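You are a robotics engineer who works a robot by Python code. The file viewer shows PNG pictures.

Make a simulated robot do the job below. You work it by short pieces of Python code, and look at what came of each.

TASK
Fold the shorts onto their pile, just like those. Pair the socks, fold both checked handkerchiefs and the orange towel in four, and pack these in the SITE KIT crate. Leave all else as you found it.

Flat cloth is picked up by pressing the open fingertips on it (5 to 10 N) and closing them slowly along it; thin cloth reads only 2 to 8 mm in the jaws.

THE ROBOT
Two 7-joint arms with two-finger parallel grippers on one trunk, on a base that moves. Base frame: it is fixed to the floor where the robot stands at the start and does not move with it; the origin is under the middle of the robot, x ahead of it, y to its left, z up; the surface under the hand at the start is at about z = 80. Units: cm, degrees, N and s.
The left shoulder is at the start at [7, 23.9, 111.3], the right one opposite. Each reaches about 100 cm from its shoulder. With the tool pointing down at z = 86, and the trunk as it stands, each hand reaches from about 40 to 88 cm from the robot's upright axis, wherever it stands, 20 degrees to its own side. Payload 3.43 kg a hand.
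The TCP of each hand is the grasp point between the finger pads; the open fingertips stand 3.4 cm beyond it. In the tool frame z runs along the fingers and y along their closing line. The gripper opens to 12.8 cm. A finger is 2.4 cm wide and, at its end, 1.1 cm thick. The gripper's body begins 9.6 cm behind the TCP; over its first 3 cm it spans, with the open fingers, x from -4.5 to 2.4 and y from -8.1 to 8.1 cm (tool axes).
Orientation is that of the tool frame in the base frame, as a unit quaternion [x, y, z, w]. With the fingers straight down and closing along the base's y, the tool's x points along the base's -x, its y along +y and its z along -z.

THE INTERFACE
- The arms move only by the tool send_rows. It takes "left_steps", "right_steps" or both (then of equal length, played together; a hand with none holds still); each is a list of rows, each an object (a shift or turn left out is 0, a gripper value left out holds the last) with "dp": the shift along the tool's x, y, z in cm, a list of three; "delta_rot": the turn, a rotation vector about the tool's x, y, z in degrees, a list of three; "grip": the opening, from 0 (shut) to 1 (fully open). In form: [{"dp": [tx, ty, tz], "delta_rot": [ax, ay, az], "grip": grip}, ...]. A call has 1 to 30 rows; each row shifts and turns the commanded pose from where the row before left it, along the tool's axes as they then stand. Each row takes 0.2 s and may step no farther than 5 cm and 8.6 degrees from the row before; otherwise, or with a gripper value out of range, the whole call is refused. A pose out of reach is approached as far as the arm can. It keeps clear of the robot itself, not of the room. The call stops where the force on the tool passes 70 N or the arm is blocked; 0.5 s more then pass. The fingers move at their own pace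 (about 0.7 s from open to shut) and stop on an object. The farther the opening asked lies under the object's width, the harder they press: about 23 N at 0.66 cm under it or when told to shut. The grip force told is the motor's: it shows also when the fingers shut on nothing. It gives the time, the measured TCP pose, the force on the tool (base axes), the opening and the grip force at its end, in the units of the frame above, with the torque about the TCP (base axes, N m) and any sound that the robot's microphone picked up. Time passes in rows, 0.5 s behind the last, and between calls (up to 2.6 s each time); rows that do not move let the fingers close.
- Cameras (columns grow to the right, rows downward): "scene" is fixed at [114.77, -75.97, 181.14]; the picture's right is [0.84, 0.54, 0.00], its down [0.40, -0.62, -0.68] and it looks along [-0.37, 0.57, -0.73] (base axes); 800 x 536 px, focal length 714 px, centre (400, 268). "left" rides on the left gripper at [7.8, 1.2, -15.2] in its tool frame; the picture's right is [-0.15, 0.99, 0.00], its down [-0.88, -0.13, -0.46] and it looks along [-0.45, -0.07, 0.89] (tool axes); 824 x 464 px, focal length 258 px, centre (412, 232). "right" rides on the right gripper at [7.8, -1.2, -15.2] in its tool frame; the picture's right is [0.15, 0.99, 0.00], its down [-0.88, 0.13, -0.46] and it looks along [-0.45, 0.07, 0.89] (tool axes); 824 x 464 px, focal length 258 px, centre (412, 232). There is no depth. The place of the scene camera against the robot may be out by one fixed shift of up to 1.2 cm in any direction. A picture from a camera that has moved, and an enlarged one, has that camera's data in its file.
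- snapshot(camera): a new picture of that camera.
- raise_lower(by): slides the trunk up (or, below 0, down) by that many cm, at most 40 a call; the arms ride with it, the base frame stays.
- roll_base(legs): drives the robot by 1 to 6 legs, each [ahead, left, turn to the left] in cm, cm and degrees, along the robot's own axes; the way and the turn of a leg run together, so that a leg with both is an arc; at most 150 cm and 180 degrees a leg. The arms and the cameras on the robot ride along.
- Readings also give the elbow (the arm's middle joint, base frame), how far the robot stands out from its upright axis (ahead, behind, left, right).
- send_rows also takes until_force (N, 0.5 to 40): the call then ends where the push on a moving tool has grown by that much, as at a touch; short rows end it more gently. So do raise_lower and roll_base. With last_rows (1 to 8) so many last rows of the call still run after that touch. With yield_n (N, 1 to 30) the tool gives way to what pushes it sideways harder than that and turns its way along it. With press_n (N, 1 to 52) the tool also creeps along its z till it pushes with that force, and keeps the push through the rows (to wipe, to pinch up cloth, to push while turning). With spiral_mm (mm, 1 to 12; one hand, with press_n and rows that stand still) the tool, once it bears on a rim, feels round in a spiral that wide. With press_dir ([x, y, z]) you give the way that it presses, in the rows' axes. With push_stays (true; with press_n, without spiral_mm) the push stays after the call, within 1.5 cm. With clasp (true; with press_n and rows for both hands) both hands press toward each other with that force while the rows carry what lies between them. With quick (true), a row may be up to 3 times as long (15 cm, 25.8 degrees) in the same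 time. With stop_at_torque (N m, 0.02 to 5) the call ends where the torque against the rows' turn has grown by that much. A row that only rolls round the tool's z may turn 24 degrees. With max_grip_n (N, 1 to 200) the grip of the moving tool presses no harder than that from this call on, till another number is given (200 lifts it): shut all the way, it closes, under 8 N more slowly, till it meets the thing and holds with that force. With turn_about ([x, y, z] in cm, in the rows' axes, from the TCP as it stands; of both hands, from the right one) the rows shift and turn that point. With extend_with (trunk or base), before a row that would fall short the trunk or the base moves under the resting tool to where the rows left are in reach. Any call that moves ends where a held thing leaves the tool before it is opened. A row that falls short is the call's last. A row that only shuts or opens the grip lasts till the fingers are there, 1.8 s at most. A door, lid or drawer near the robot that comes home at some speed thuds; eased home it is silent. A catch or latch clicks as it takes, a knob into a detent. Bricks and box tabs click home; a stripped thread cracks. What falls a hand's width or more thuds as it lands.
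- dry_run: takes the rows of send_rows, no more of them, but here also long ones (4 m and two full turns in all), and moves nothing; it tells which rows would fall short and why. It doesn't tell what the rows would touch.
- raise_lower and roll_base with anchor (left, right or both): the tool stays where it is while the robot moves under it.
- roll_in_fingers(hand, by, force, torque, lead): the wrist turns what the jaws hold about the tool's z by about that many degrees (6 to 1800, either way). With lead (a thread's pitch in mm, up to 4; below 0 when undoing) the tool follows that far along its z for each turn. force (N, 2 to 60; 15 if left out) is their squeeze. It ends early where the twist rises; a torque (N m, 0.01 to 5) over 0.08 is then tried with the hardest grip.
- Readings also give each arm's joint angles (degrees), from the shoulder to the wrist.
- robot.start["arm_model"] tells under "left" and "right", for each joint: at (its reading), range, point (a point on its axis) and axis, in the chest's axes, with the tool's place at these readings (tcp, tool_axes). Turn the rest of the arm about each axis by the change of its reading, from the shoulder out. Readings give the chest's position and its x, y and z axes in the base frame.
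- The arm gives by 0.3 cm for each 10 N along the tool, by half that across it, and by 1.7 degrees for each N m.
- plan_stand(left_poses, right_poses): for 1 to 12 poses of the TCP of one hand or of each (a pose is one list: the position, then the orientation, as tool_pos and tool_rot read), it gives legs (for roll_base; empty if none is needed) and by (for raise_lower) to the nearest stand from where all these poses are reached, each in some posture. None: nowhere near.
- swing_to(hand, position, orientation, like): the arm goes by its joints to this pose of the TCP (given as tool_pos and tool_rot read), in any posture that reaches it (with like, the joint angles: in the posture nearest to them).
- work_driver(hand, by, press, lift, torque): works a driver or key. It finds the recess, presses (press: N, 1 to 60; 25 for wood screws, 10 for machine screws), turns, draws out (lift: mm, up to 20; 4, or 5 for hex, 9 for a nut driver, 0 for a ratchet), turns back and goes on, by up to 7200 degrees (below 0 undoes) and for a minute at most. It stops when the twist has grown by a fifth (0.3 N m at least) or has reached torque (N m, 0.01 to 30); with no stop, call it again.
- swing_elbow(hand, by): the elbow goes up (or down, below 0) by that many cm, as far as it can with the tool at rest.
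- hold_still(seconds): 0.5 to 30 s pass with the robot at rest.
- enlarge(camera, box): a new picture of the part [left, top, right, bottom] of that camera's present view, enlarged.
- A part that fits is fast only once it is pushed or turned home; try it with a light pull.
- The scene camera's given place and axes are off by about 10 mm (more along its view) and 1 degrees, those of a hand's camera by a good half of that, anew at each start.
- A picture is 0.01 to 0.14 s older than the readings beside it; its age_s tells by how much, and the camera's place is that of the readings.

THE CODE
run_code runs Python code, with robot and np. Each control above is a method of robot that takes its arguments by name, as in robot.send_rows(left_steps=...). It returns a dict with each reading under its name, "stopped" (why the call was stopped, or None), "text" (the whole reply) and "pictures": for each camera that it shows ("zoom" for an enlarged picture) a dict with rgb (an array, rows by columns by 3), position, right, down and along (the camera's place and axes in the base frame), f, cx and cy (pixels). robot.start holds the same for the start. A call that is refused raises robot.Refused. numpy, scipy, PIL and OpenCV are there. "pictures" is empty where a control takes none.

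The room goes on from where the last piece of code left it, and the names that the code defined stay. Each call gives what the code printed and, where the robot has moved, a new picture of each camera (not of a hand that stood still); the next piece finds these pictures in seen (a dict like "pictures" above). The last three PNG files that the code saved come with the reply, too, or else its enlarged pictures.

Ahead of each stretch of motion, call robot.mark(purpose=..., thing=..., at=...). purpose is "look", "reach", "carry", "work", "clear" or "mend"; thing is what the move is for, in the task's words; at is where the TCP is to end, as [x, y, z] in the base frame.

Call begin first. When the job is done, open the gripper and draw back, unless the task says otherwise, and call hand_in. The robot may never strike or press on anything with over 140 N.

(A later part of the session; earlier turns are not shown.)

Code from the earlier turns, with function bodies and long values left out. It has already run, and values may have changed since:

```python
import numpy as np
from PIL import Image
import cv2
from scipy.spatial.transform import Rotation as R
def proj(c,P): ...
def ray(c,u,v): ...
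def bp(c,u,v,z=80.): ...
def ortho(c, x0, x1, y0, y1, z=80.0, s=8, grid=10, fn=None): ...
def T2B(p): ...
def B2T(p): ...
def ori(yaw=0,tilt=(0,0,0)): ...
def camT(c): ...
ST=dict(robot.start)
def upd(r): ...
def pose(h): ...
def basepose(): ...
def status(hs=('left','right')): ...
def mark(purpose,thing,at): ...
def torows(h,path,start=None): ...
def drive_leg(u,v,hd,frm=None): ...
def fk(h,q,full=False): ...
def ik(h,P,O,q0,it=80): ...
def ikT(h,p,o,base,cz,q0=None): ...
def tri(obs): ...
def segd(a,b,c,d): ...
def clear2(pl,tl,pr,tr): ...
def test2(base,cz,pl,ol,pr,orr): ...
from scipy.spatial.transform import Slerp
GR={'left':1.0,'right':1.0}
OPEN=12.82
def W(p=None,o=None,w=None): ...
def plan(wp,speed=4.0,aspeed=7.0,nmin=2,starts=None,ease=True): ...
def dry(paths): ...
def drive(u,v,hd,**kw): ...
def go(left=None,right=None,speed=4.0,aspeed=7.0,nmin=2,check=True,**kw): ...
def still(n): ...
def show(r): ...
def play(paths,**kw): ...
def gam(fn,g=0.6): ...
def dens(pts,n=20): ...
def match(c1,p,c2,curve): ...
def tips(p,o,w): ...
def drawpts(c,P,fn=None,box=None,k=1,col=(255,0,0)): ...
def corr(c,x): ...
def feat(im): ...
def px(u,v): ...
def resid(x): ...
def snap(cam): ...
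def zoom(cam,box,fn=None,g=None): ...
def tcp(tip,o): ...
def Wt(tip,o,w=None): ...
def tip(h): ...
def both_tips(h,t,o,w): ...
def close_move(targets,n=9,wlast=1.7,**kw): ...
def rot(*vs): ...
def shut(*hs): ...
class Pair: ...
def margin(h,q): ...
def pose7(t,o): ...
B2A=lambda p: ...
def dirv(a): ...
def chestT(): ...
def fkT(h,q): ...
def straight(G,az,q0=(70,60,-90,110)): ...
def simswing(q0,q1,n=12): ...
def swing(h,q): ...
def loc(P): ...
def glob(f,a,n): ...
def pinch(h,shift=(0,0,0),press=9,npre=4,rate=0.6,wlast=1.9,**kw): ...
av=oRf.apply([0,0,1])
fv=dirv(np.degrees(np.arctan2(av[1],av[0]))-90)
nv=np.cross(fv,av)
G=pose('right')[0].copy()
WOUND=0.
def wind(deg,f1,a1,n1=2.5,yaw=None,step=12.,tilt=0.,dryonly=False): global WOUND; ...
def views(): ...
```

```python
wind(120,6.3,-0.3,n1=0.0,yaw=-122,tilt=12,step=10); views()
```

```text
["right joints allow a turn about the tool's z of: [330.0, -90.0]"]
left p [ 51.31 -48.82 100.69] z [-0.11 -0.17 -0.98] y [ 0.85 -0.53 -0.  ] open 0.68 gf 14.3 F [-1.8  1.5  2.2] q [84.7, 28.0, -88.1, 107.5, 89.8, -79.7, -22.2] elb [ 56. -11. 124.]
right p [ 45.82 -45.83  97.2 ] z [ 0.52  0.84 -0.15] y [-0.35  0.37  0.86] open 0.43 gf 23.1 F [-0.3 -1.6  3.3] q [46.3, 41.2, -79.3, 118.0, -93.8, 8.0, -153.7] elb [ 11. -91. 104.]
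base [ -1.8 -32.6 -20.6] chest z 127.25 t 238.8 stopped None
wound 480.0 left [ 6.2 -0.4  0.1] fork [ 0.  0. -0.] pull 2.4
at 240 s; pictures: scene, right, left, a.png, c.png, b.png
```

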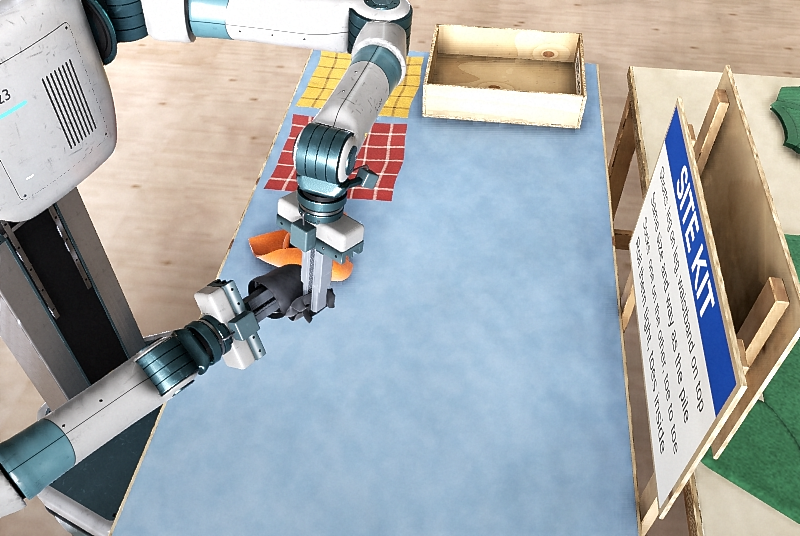

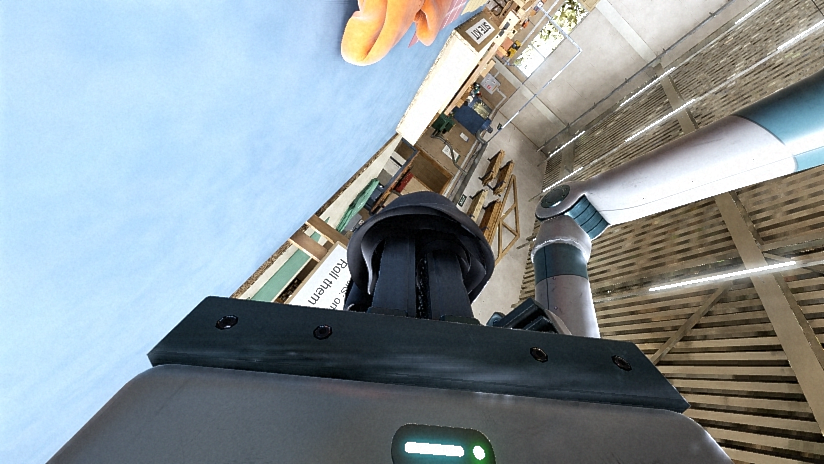

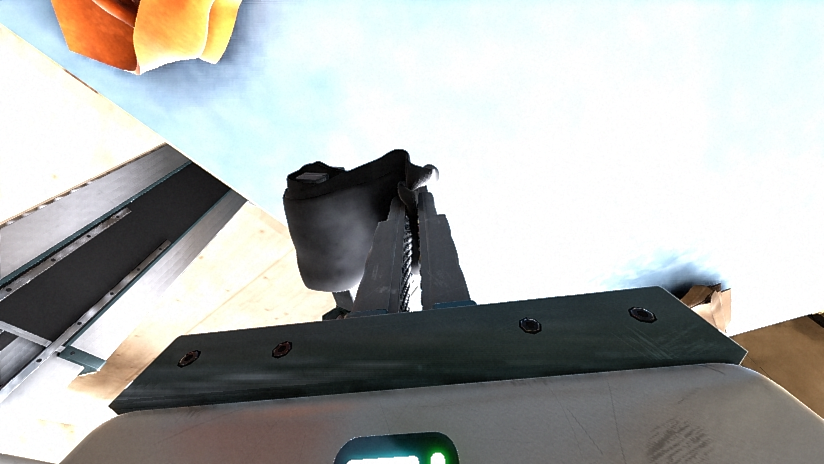

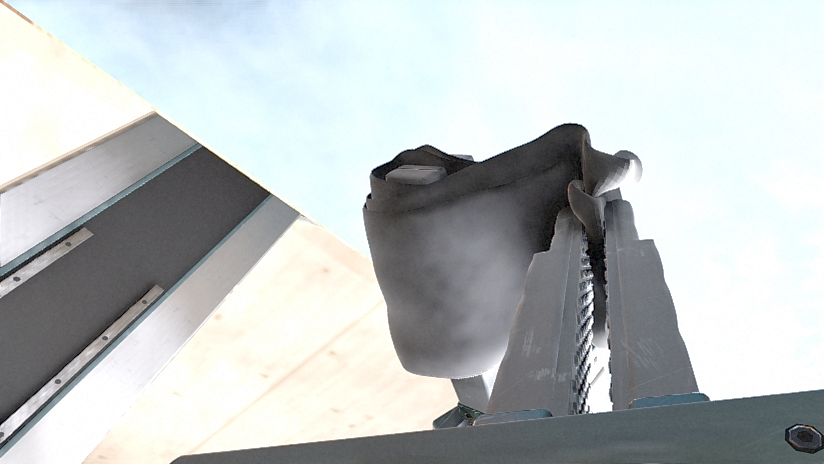

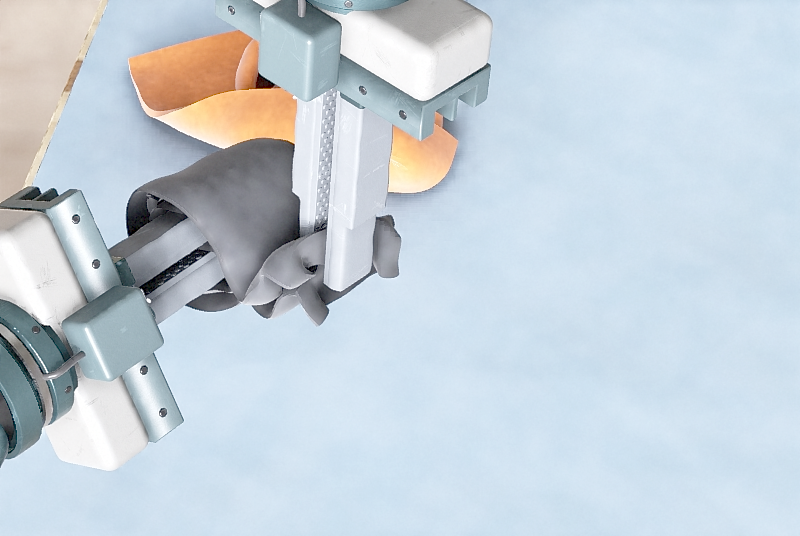

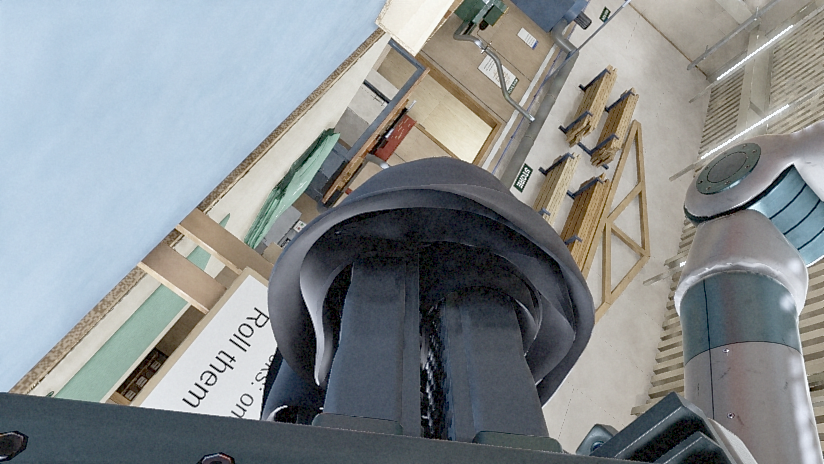

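```python
oL=pose('left')[1]
oG=R.from_rotvec(fv*np.radians(-9))*ori(-122)
go(left=[Wt(glob(6.6,-0.3,-0.5),oL,2.4),Wt(glob(7.3,-0.3,1.5),oL,3.2),Wt(glob(6.5,-0.3,6),oG,4)],speed=1.5,nmin=7)
zoom('scene',[220,220,400,360],'a.png',.5)
N=8; pl,ol=pose('left'); q=tcp(glob(0.6,0.6,6.5),oG)
lr=torows('left',[(pl+(q-pl)*(i+1)/N,oG,(4+(10.5-4)*(i+1)/N)/OPEN) for i in range(N)])
rr=[{'dp':[0,0,0],'delta_rot':[0,0,-80/N]} for _ in range(N)]
tx=robot.dry_run(left_steps=lr,right_steps=rr)['text']; print(tx)
if 'short' not in tx:
    r=upd(robot.send_rows(left_steps=lr,right_steps=rr)); GR['left']=10.5/OPEN; show(r); status()
zl=zoom('left',[300,110,540,290],'b.png',.5); zs=zoom('scene',[220,220,400,360],'c.png',.5)
```

```text
every row is in reach
left p [ 47.38 -44.35 106.9 ] z [-0.08 -0.14 -0.99] y [ 0.85 -0.53  0.01] open 10.48 gf 0.0 F [ 0.5 -0.1 -0.7] q [90.8, 31.8, -85.6, 119.1, 94.7, -84.9, -14.2] elb [ 56.  -8. 128.]
right p [ 45.74 -45.7   97.39] z [ 0.52  0.84 -0.15] y [-0.83  0.45 -0.33] open 0.43 gf 22.9 F [-0.6  2.   6.8] q [54.9, 41.8, -90.3, 118.3, -150.8, 0.5, -173.6] elb [ 14. -92. 108.]
base [ -1.8 -32.6 -20.6] chest z 127.18 t 247.0 stopped None
at 247 s; pictures: scene, right, left, a.png, b.png, c.png
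```

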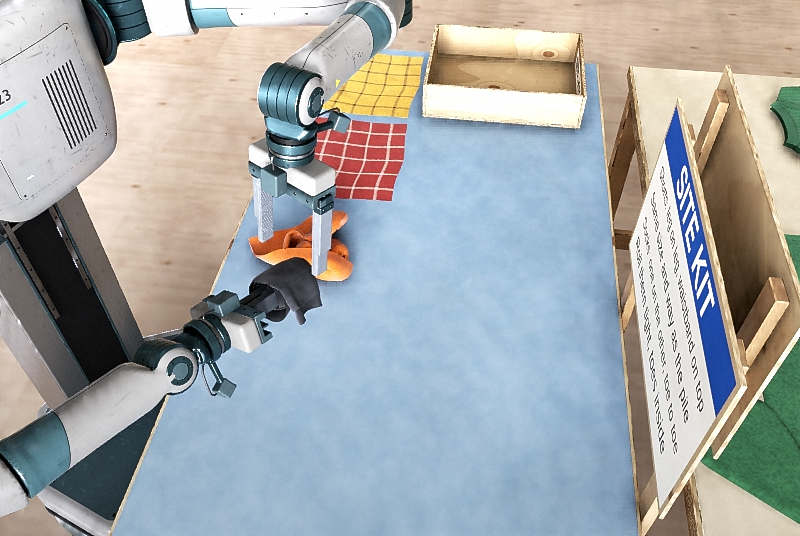

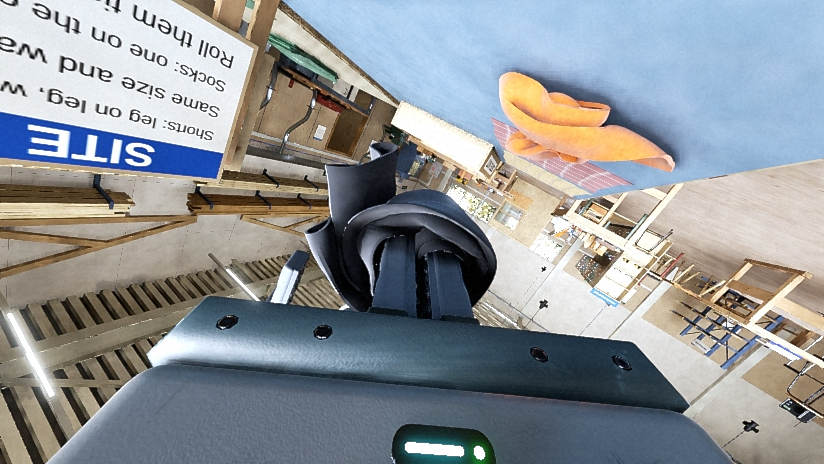

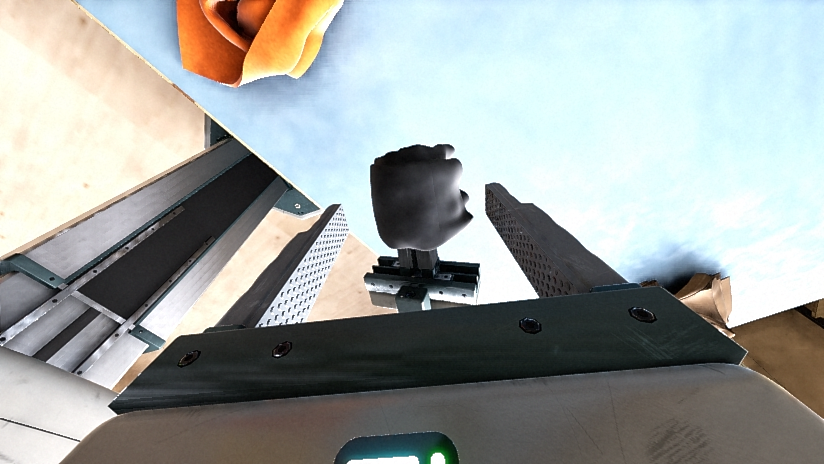

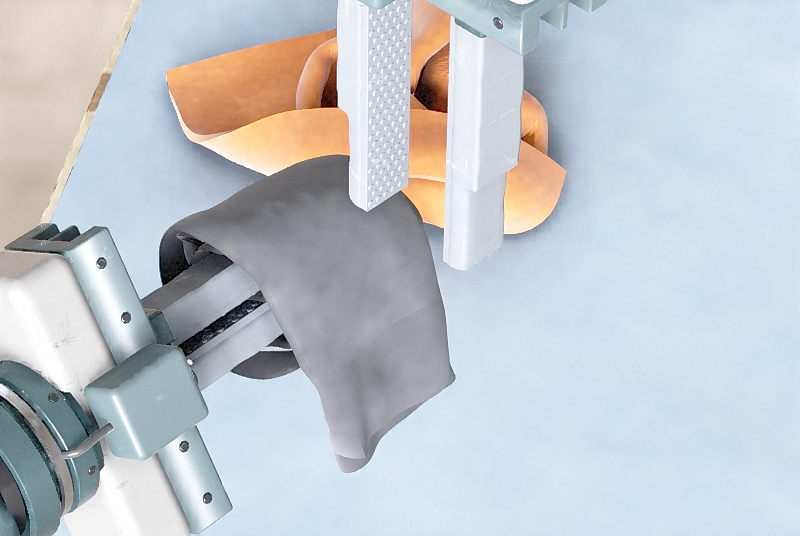

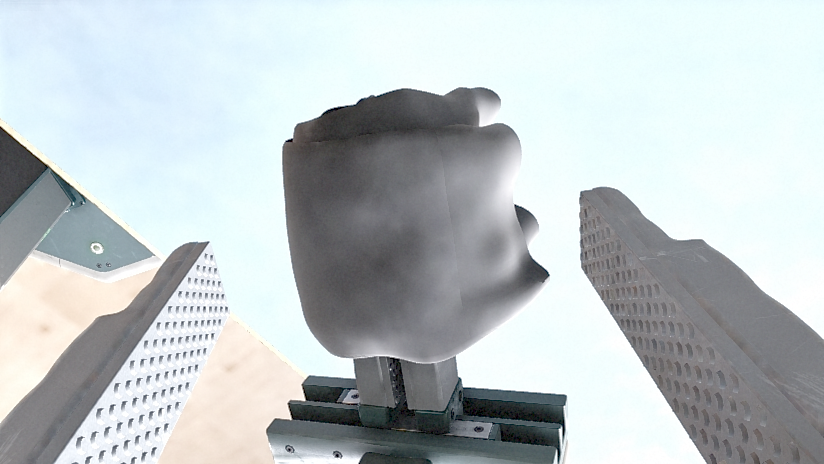

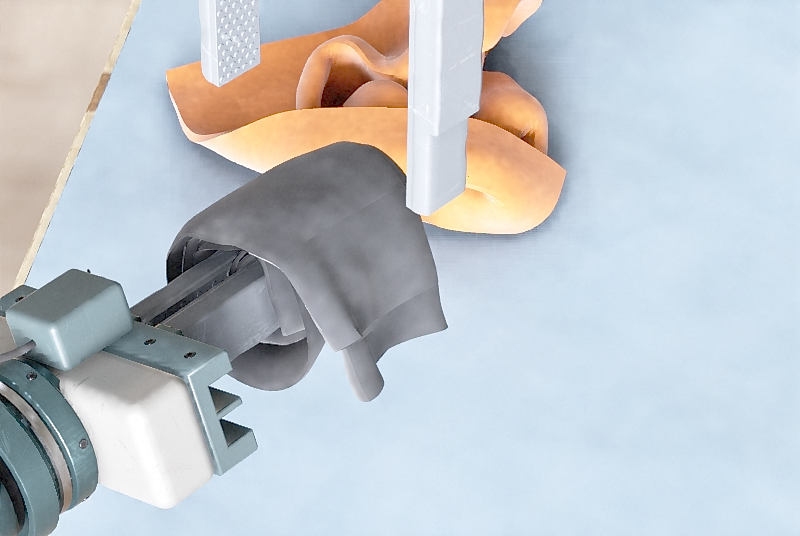

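```python
def onplane(c,u,v,n=0.):
    d=ray(c,u,v); s_=((G+n*nv-c['position'])@nv)/(d@nv); return loc(c['position']+s_*d)
print('back',onplane(zl,284,150),onplane(zl,290,240),onplane(zl,310,335))
print('front',onplane(zl,520,155,-1),onplane(zl,517,210,-1),onplane(zl,548,278,-1))
print('far end',onplane(zl,410,90,2),'near end',onplane(zl,420,362,3))
mark('reach','socks',tcp(glob(0.6,0.6,-2.2),oG))
go(left=[Wt(glob(0.7,0.6,-2.3),oG,10.5)],speed=2.2)
go(left=[Wt(glob(0.3,0.6,-2.3),oG,6.0)],nmin=7); status()
zl=zoom('left',[300,110,540,290],'b.png',.5); zs=zoom('scene',[220,220,400,360],'c.png',.5); zr=zoom('right',[262,120,562,330],'a.png',.5)
```

```text
back [-3.3  2.7  0. ] [-3.8 -0.8 -0. ] [-3.9 -5.2  0. ]
front [ 5.6  1.  -1. ] [ 5.3 -1.3 -1. ] [ 6.4 -4.5 -1. ]
far end [1.6 4.5 2. ] near end [ 0.7 -5.4  3. ]
left p [ 46.35 -45.27  98.19] z [-0.08 -0.13 -0.99] y [ 0.85 -0.53 -0.  ] open 6.05 gf 3.8 F [-3.7  2.4 -0.6] q [83.7, 30.1, -91.4, 118.6, 85.0, -79.9, -13.0] elb [ 56.  -9. 123.]
right p [ 45.85 -45.8   97.4 ] z [ 0.52  0.84 -0.15] y [-0.83  0.45 -0.33] open 0.43 gf 22.8 F [ 3.8 -1.1  6.9] q [55.0, 41.8, -90.4, 118.2, -150.8, 0.5, -173.5] elb [ 14. -92. 108.]
base [ -1.8 -32.6 -20.6] chest z 127.18 t 251.0 stopped None
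at 251 s; pictures: scene, left, b.png, c.png, a.png
```

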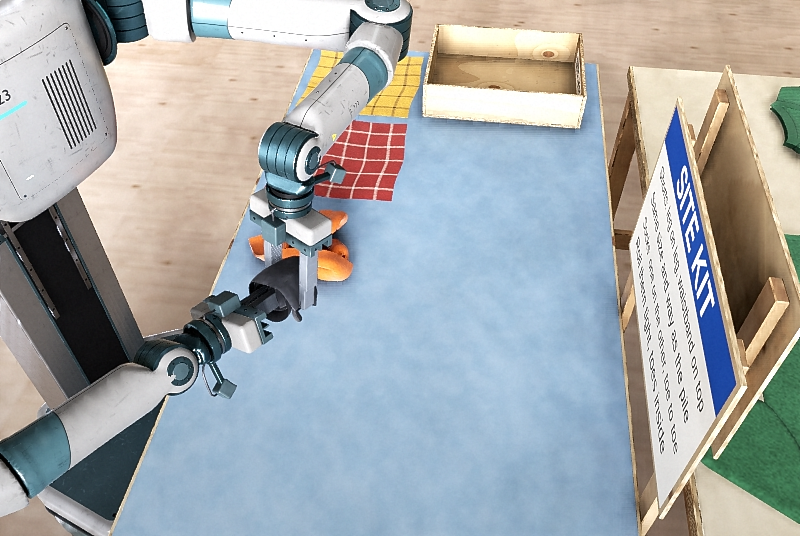

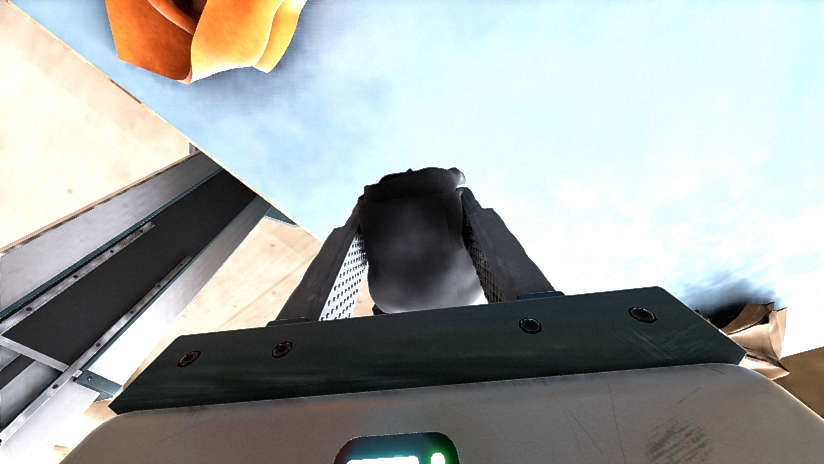

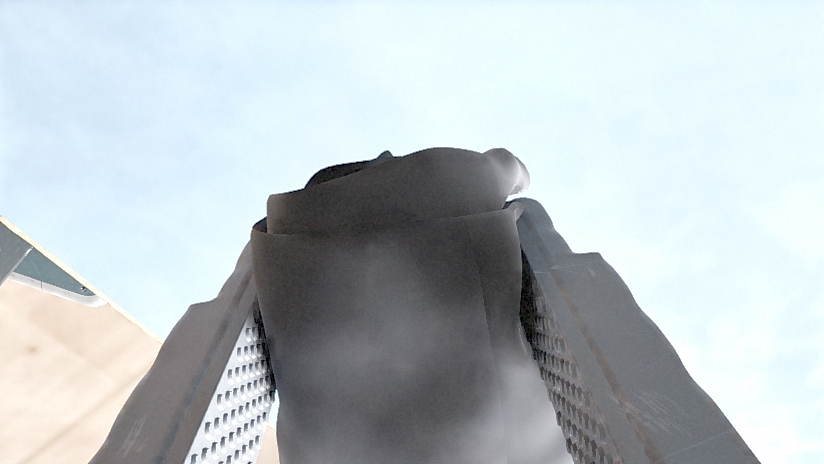

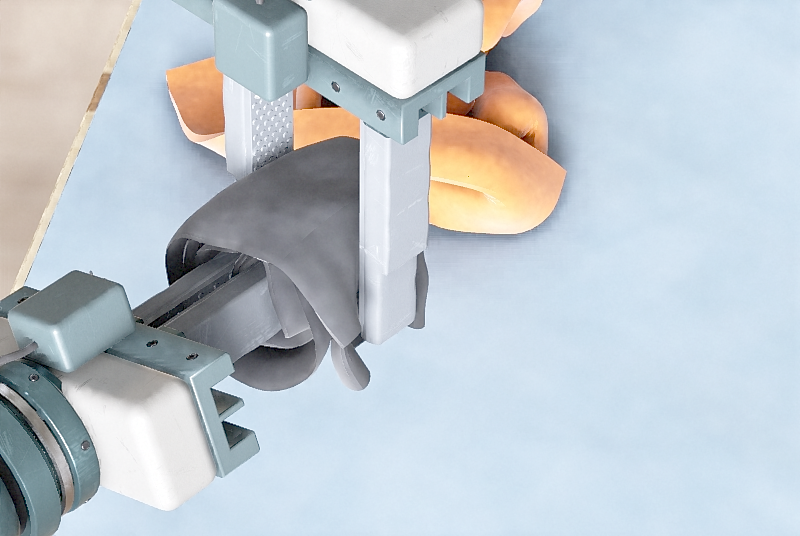

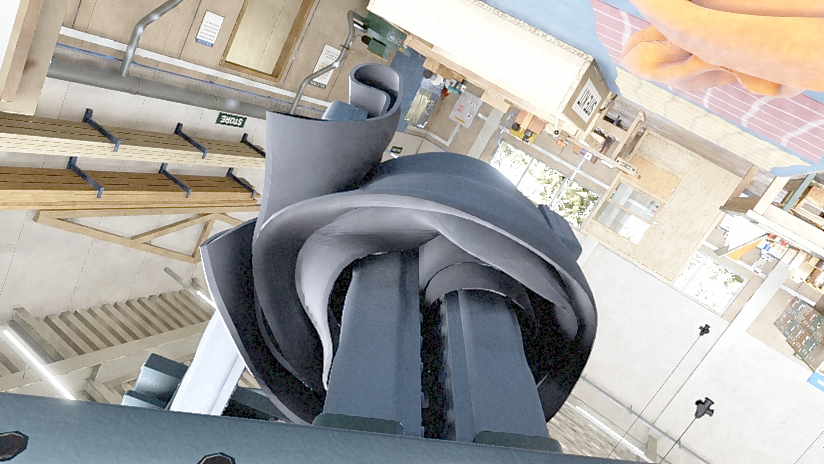

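```python
status()
import inspect
```

```text
left p [ 46.35 -45.27  98.19] z [-0.08 -0.13 -0.99] y [ 0.85 -0.53 -0.  ] open 6.05 gf 3.8 F [-3.7  2.4 -0.6] q [83.7, 30.1, -91.4, 118.6, 85.0, -79.9, -13.0] elb [ 56.  -9. 123.]
right p [ 45.85 -45.8   97.4 ] z [ 0.52  0.84 -0.15] y [-0.83  0.45 -0.33] open 0.43 gf 22.8 F [ 3.8 -1.1  6.9] q [55.0, 41.8, -90.4, 118.2, -150.8, 0.5, -173.5] elb [ 14. -92. 108.]
base [ -1.8 -32.6 -20.6] chest z 127.18 t 251.0 stopped None
at 251 s; pictures: none, as the robot has not moved
```

```python
cs=snap('scene'); cl=snap('left'); cr=snap('right')
Image.fromarray(cs['rgb']).save('s.png')
uv,_=proj(cs,np.array(G)); print(uv)
z=zoom('scene',[uv[0]-70,uv[1]-55,uv[0]+70,uv[1]+45],'z.png',0.7)
Image.fromarray(np.vstack([gam(cl['rgb'],0.7) if True else cl['rgb'],gam(cr['rgb'],0.7)])).save('lr.png')
```

```text
[287.39282684 285.92509561]
Traceback (most recent call last):
  File "code86", line 5, in <module>
    Image.fromarray(np.vstack([gam(cl['rgb'],0.7) if True else cl['rgb'],gam(cr['rgb'],0.7)])).save('lr.png')
                               ~~~^^^^^^^^^^^^^^^
  File "code26", line 7, in gam
    im=np.array(Image.open(fn)).astype(float)/255; Image.fromarray((im**g*255).astype('u1')).save(fn)
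                ~~~~~~~~~~^^^^
AttributeError: 'numpy.ndarray' object has no attribute 'read'. Did you mean: 'real'?
at 251 s; pictures: s.png, z.png
```

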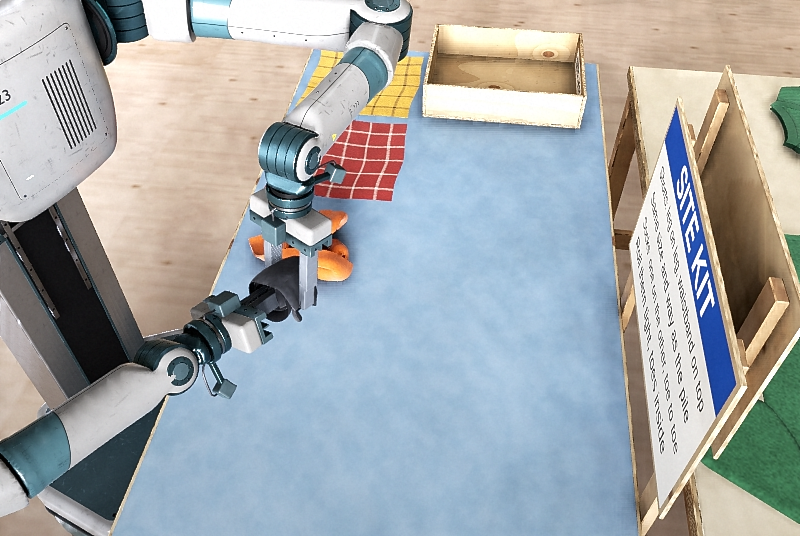

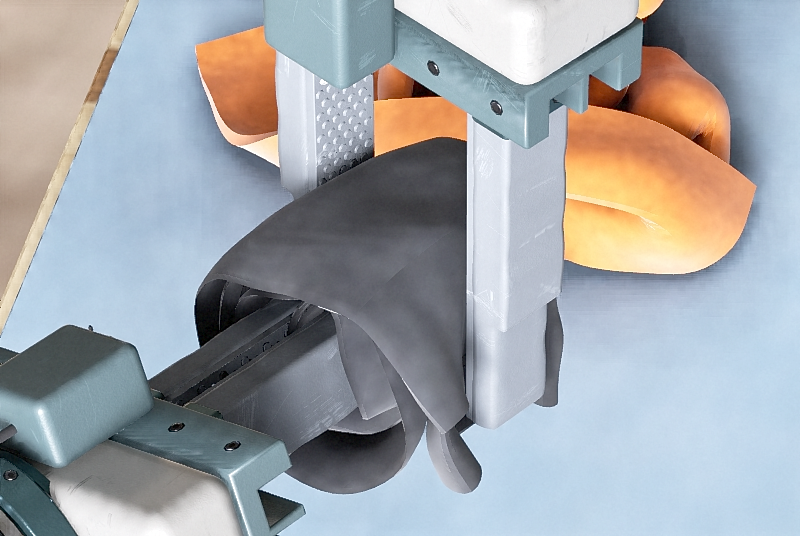

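```python
def g2(a,g=0.7): return ((a/255.)**g*255).astype('u1')
Image.fromarray(np.vstack([g2(cl['rgb']),g2(cr['rgb'])])).save('lr.png')
z=zoom('right',[280,120,540,330],'zr.png',0.55)
z=zoom('left',[280,120,540,330],'zl.png',0.55)
print(loc(tip('left')),loc(tip('right')), loc(pose('left')[0]))
```

```text
[ 0.1  0.6 -2.3] [0.  3.4 0.2] [0.2 0.6 1.1]
at 251 s; pictures: lr.png, zr.png, zl.png
```

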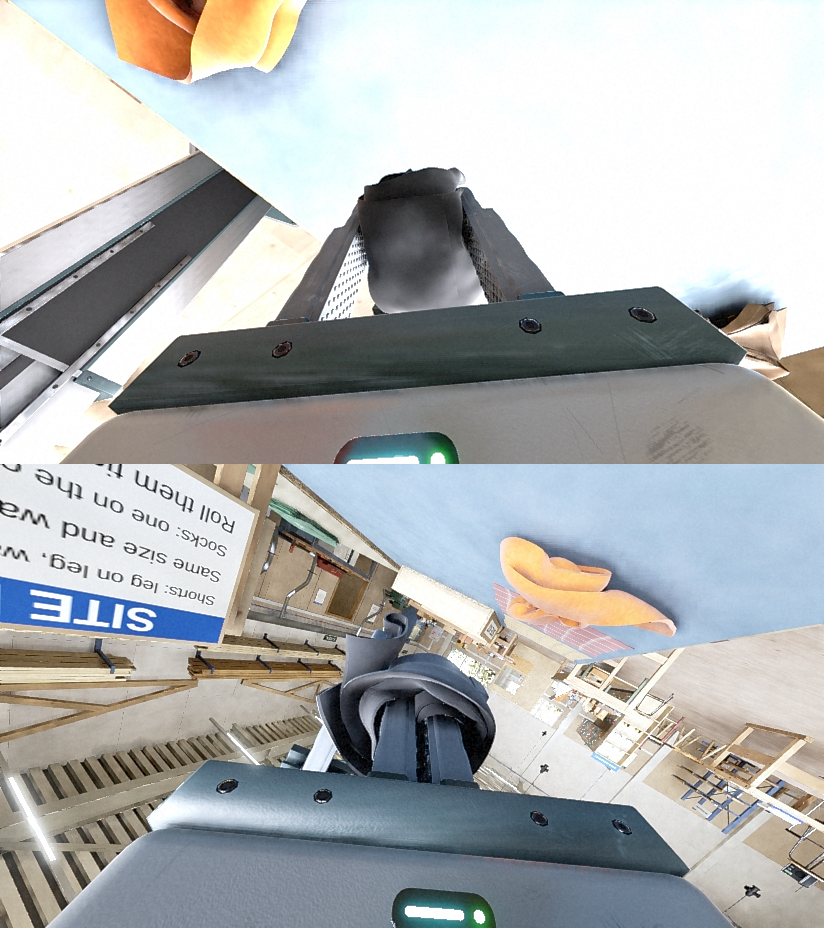

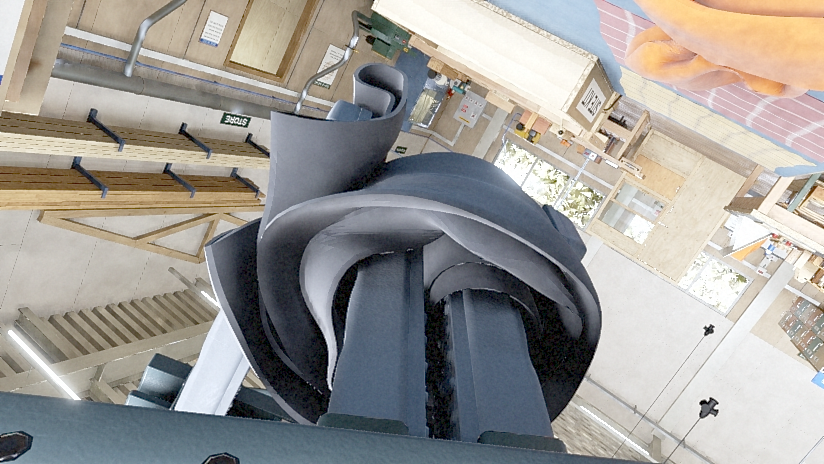

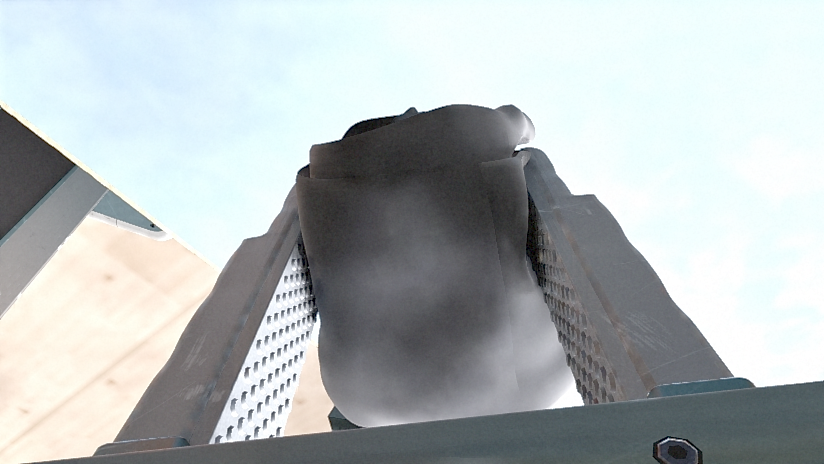

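```python
pl,ol=pose('left'); pr,orr=pose('right')
print(GR)
mark('work','socks',pl+av*9)
r=upd(robot.send_rows(right_steps=[{'dp':[0,0,0],'grip':0.85/OPEN},{'dp':[0,0,0]}],left_steps=[{'dp':[float(a) for a in ol.inv().apply(fv*0.15)]}]*2)); GR['right']=0.85/OPEN; show(r); status()
pl,ol=pose('left')
go(left=[W(pl+av*2.5,ol)],speed=0.6)
status()
z=zoom('right',[280,120,540,330],'zr.png',0.55)
z=zoom('left',[280,120,540,330],'zl.png',0.55)
z=zoom('scene',[uv[0]-70,uv[1]-55,uv[0]+70,uv[1]+45],'z.png',0.6)
```

```text
{'left': np.float64(0.46801872074882994), 'right': 0.0}
NOTE ['stopped in row 2 (left hand): the held thing left the tool; the commanded pose is now the measured one']
left p [ 46.5  -45.36  98.22] z [-0.09 -0.13 -0.99] y [ 0.85 -0.53 -0.  ] open 6.12 gf 3.5 F [-1.4  0.5  0.1] q [83.8, 29.9, -91.3, 118.2, 85.2, -80.1, -13.2] elb [ 56.  -9. 123.]
right p [ 46.07 -45.94  97.44] z [ 0.52  0.84 -0.15] y [-0.83  0.46 -0.33] open 0.65 gf 0.2 F [0.8 0.4 7. ] q [55.4, 41.8, -90.6, 117.9, -150.6, 0.4, -173.3] elb [ 14. -92. 108.]
base [ -1.8 -32.6 -20.6] chest z 127.18 t 253.2 stopped stopped in row 2 (left hand): the held thing left the tool; the commanded pose is now the measured one
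NOTE ['stopped in row 6 (left hand): the held thing left the tool; the commanded pose is now the measured one']
STOPPED stopped in row 6 (left hand): the held thing left the tool; the commanded pose is now the measured one
left p [ 47.84 -43.29  97.85] z [-0.08 -0.13 -0.99] y [ 0.85 -0.53 -0.  ] open 5.98 gf 0.5 F [-0.9 -0.7 -0.6] q [83.4, 33.1, -91.3, 118.5, 85.3, -79.9, -16.0] elb [ 56.  -7. 123.]
right p [ 46.05 -45.91  97.43] z [ 0.52  0.84 -0.15] y [-0.83  0.45 -0.33] open 0.76 gf 0.1 F [0.4 1.5 6. ] q [55.3, 41.8, -90.5, 118.0, -150.7, 0.6, -173.3] elb [ 14. -92. 108.]
base [ -1.8 -32.6 -20.6] chest z 127.18 t 254.8 stopped stopped in row 6 (left hand): the held thing left the tool; the commanded pose is now the measured one
at 255 s; pictures: scene, right, left, zr.png, zl.png, z.png
```

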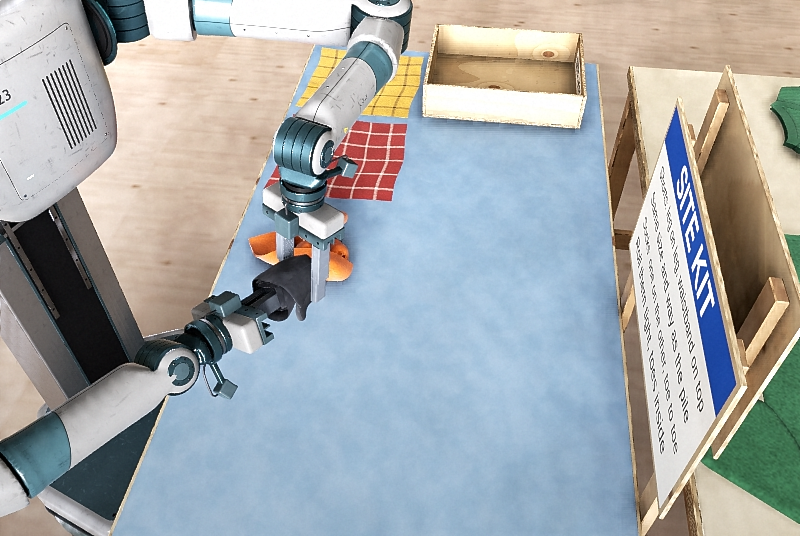

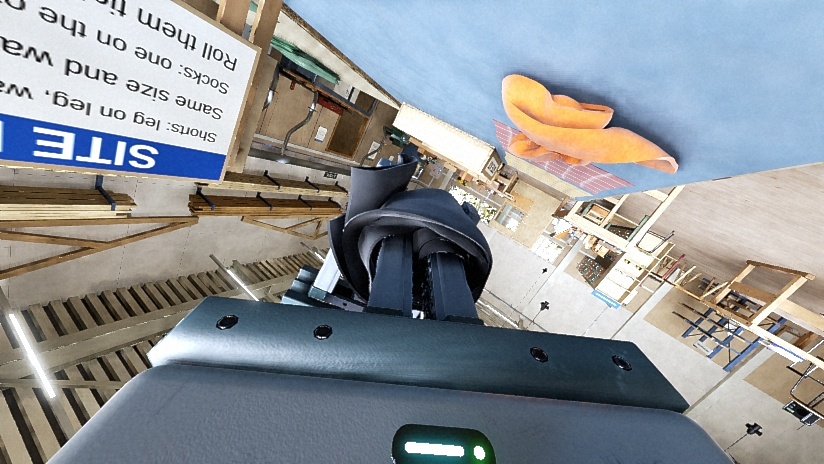

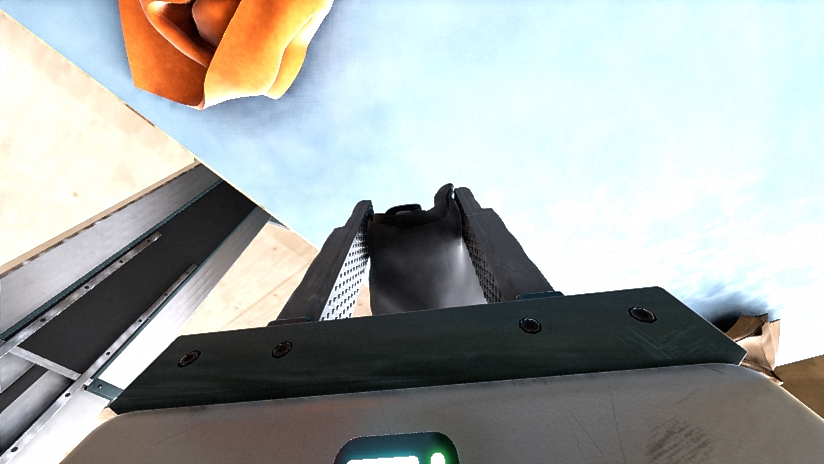

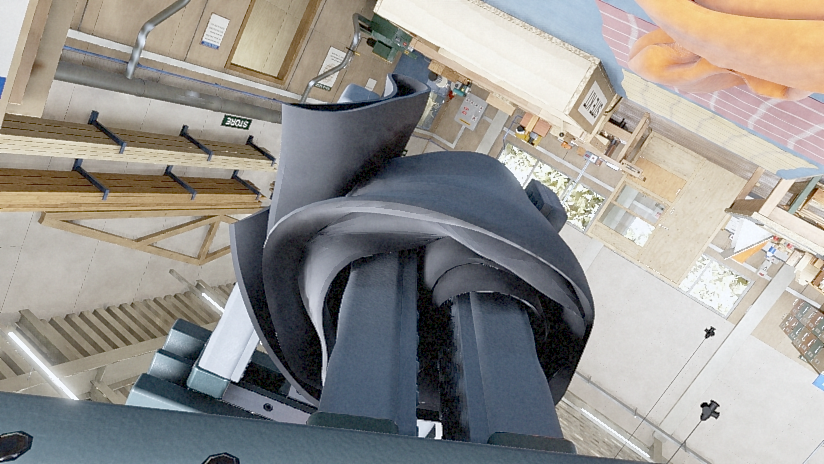

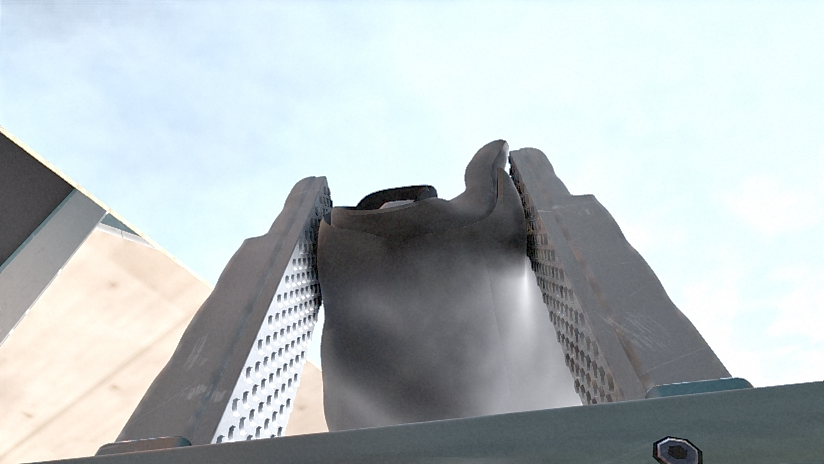

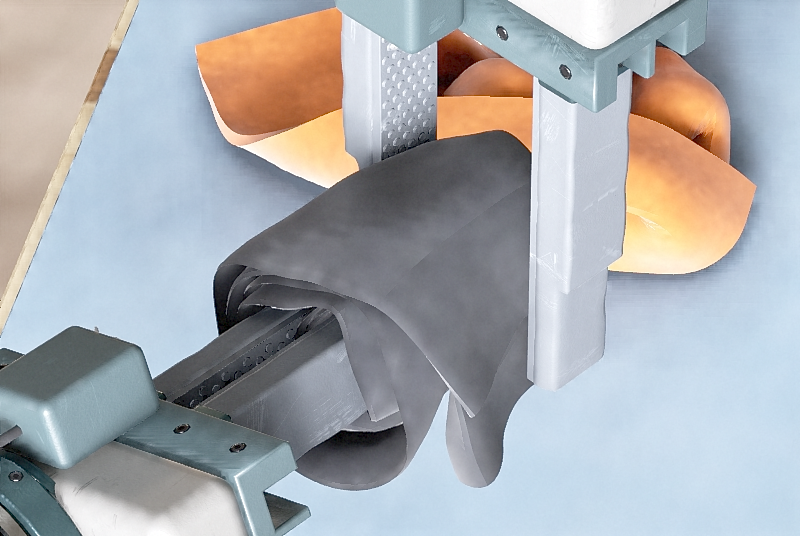

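```python
zs=zoom('scene',[uv[0]-45,uv[1]-40,uv[0]+55,uv[1]+40],'z.png',0.55)
zl=zoom('left',[340,160,490,290],'zl.png',0.45)
def dp_(c,pts,fn,g=0.5):
    im=g2(c['rgb'],g).copy()
    for lab,P in pts:
        q,_=proj(c,np.asarray(P,float)); q=tuple(int(round(a)) for a in q)
        cv2.circle(im,q,3,(255,0,0),-1); cv2.putText(im,lab,(q[0]+4,q[1]-3),0,.4,(0,160,0),1,cv2.LINE_AA)
    Image.fromarray(im).save(fn)
pts=[('%g'%a,glob(0,a,2.4)) for a in (-6,-4,-2,0,2,3.5,5,6)]+[('b%g'%a,glob(0,a,-3)) for a in (3.5,5,6,7)]+[('T',tip('right'))]
dp_(zs,pts,'z.png'); dp_(zl,pts,'zl.png',0.4)
print(loc(tip('left')),loc(tip('right')))
```

```text
[ 0.4  3.1 -2.3] [0.2 3.4 0.2]
at 255 s; pictures: z.png, zl.png
```

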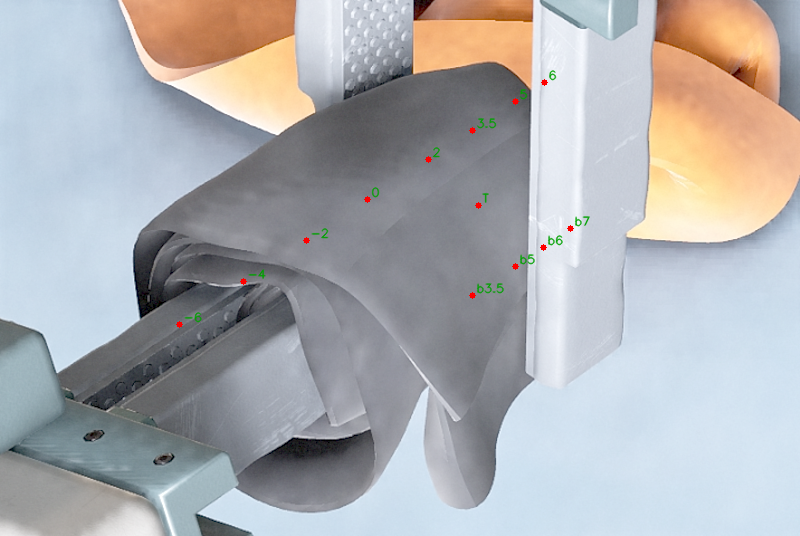

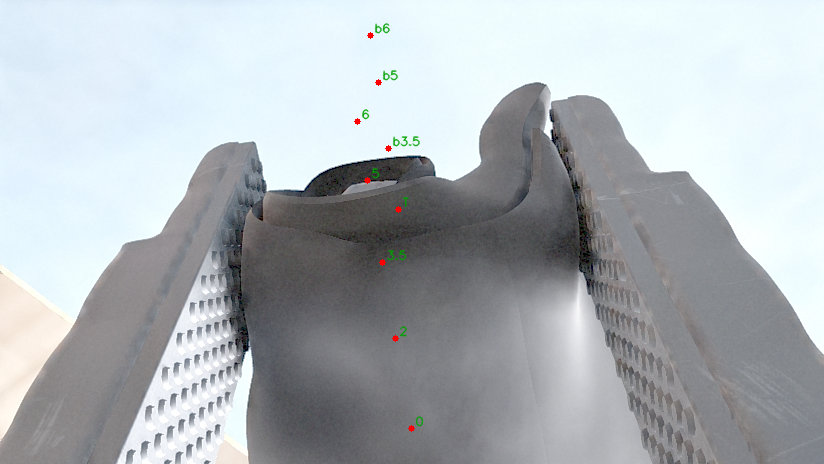

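```python
pl,ol=pose('left')
mark('work','socks',pl+av*8)
back=[float(a) for a in ol.inv().apply(-av*0.25-fv*0.1)]
r=upd(robot.send_rows(left_steps=[{'dp':back,'grip':5.9/OPEN},{'dp':back}]+[{'dp':[0,0,0],'grip':0.0}]+still(2),max_grip_n=8)); GR['left']=0.; show(r); status()
z=zoom('scene',[uv[0]-45,uv[1]-40,uv[0]+55,uv[1]+40],'z.png',0.55)
zl=zoom('left',[340,160,490,290],'zl.png',0.45)
z=zoom('right',[280,120,540,330],'zr.png',0.55)
```

```text
left p [ 47.43 -43.58  97.94] z [-0.08 -0.12 -0.99] y [ 0.85 -0.53 -0.01] open 5.29 gf 6.5 F [ 2.   1.5 -0.4] q [83.4, 32.5, -91.3, 118.8, 85.2, -80.3, -15.0] elb [ 56.  -7. 123.]
right p [ 45.96 -45.97  97.45] z [ 0.52  0.84 -0.15] y [-0.83  0.46 -0.33] open 0.61 gf 0.0 F [-3.1  0.1  7.4] q [55.4, 41.9, -90.6, 118.1, -150.6, 0.4, -173.3] elb [ 14. -92. 108.]
base [ -1.8 -32.6 -20.6] chest z 127.18 t 256.9 stopped None
at 257 s; pictures: scene, left, z.png, zl.png, zr.png
```

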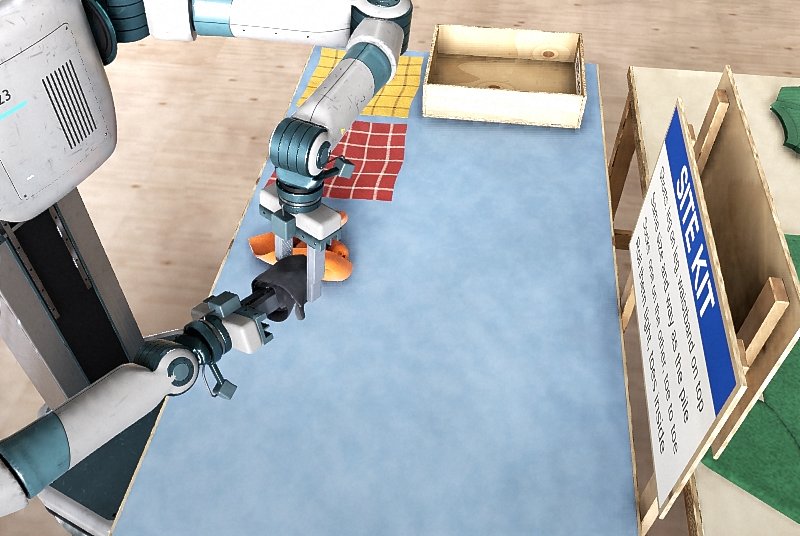

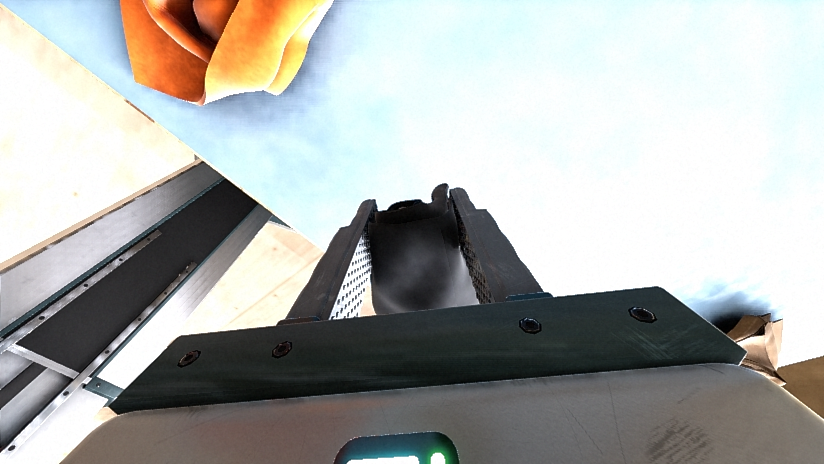

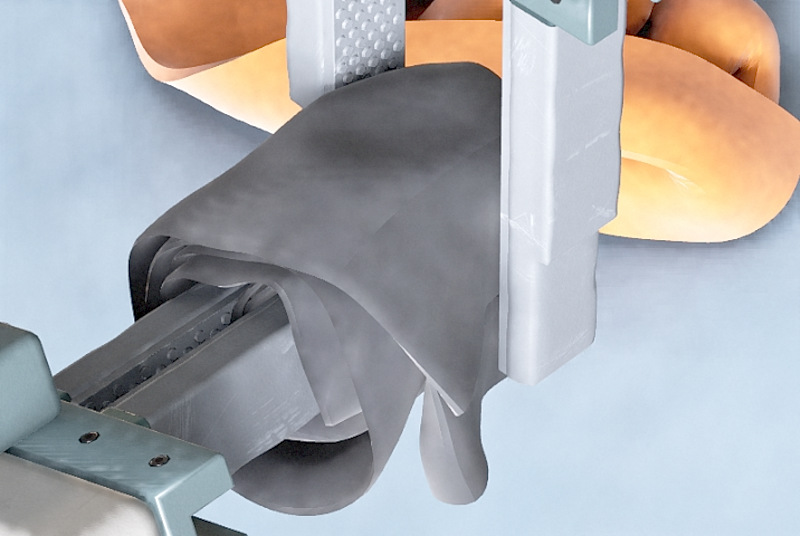

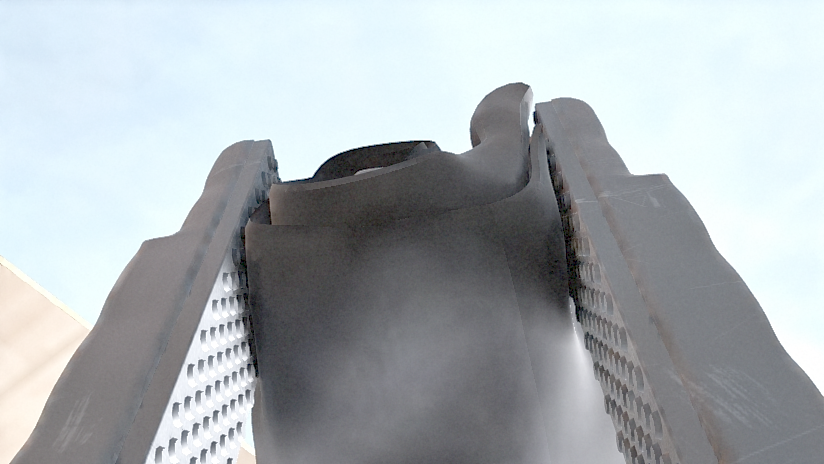

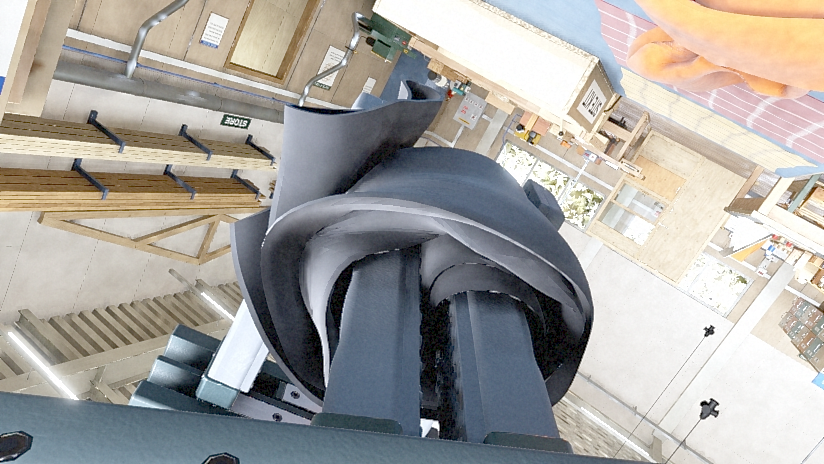

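```python
pl,ol=pose('left')
go(left=[W(pl+av*1.3+fv*0.1,ol)],speed=0.35,max_grip_n=8)
status()
z=zoom('scene',[uv[0]-45,uv[1]-40,uv[0]+55,uv[1]+40],'z.png',0.55)
zl=zoom('left',[340,160,490,290],'zl.png',0.45)
z=zoom('right',[280,120,540,330],'zr.png',0.55)
```

```text
left p [ 48.14 -42.55  97.73] z [-0.09 -0.13 -0.99] y [ 0.85 -0.53 -0.  ] open 4.82 gf 4.9 F [-2.  -2.2  0.3] q [83.1, 34.3, -91.1, 118.9, 85.1, -79.8, -16.8] elb [ 56.  -6. 123.]
right p [ 46.1  -45.87  97.4 ] z [ 0.52  0.84 -0.15] y [-0.83  0.46 -0.33] open 0.65 gf 0.1 F [0.8 3.2 5.7] q [55.3, 41.7, -90.4, 117.9, -150.7, 0.6, -173.3] elb [ 14. -92. 108.]
base [ -1.8 -32.6 -20.6] chest z 127.18 t 258.5 stopped None
at 259 s; pictures: scene, left, z.png, zl.png, zr.png
```

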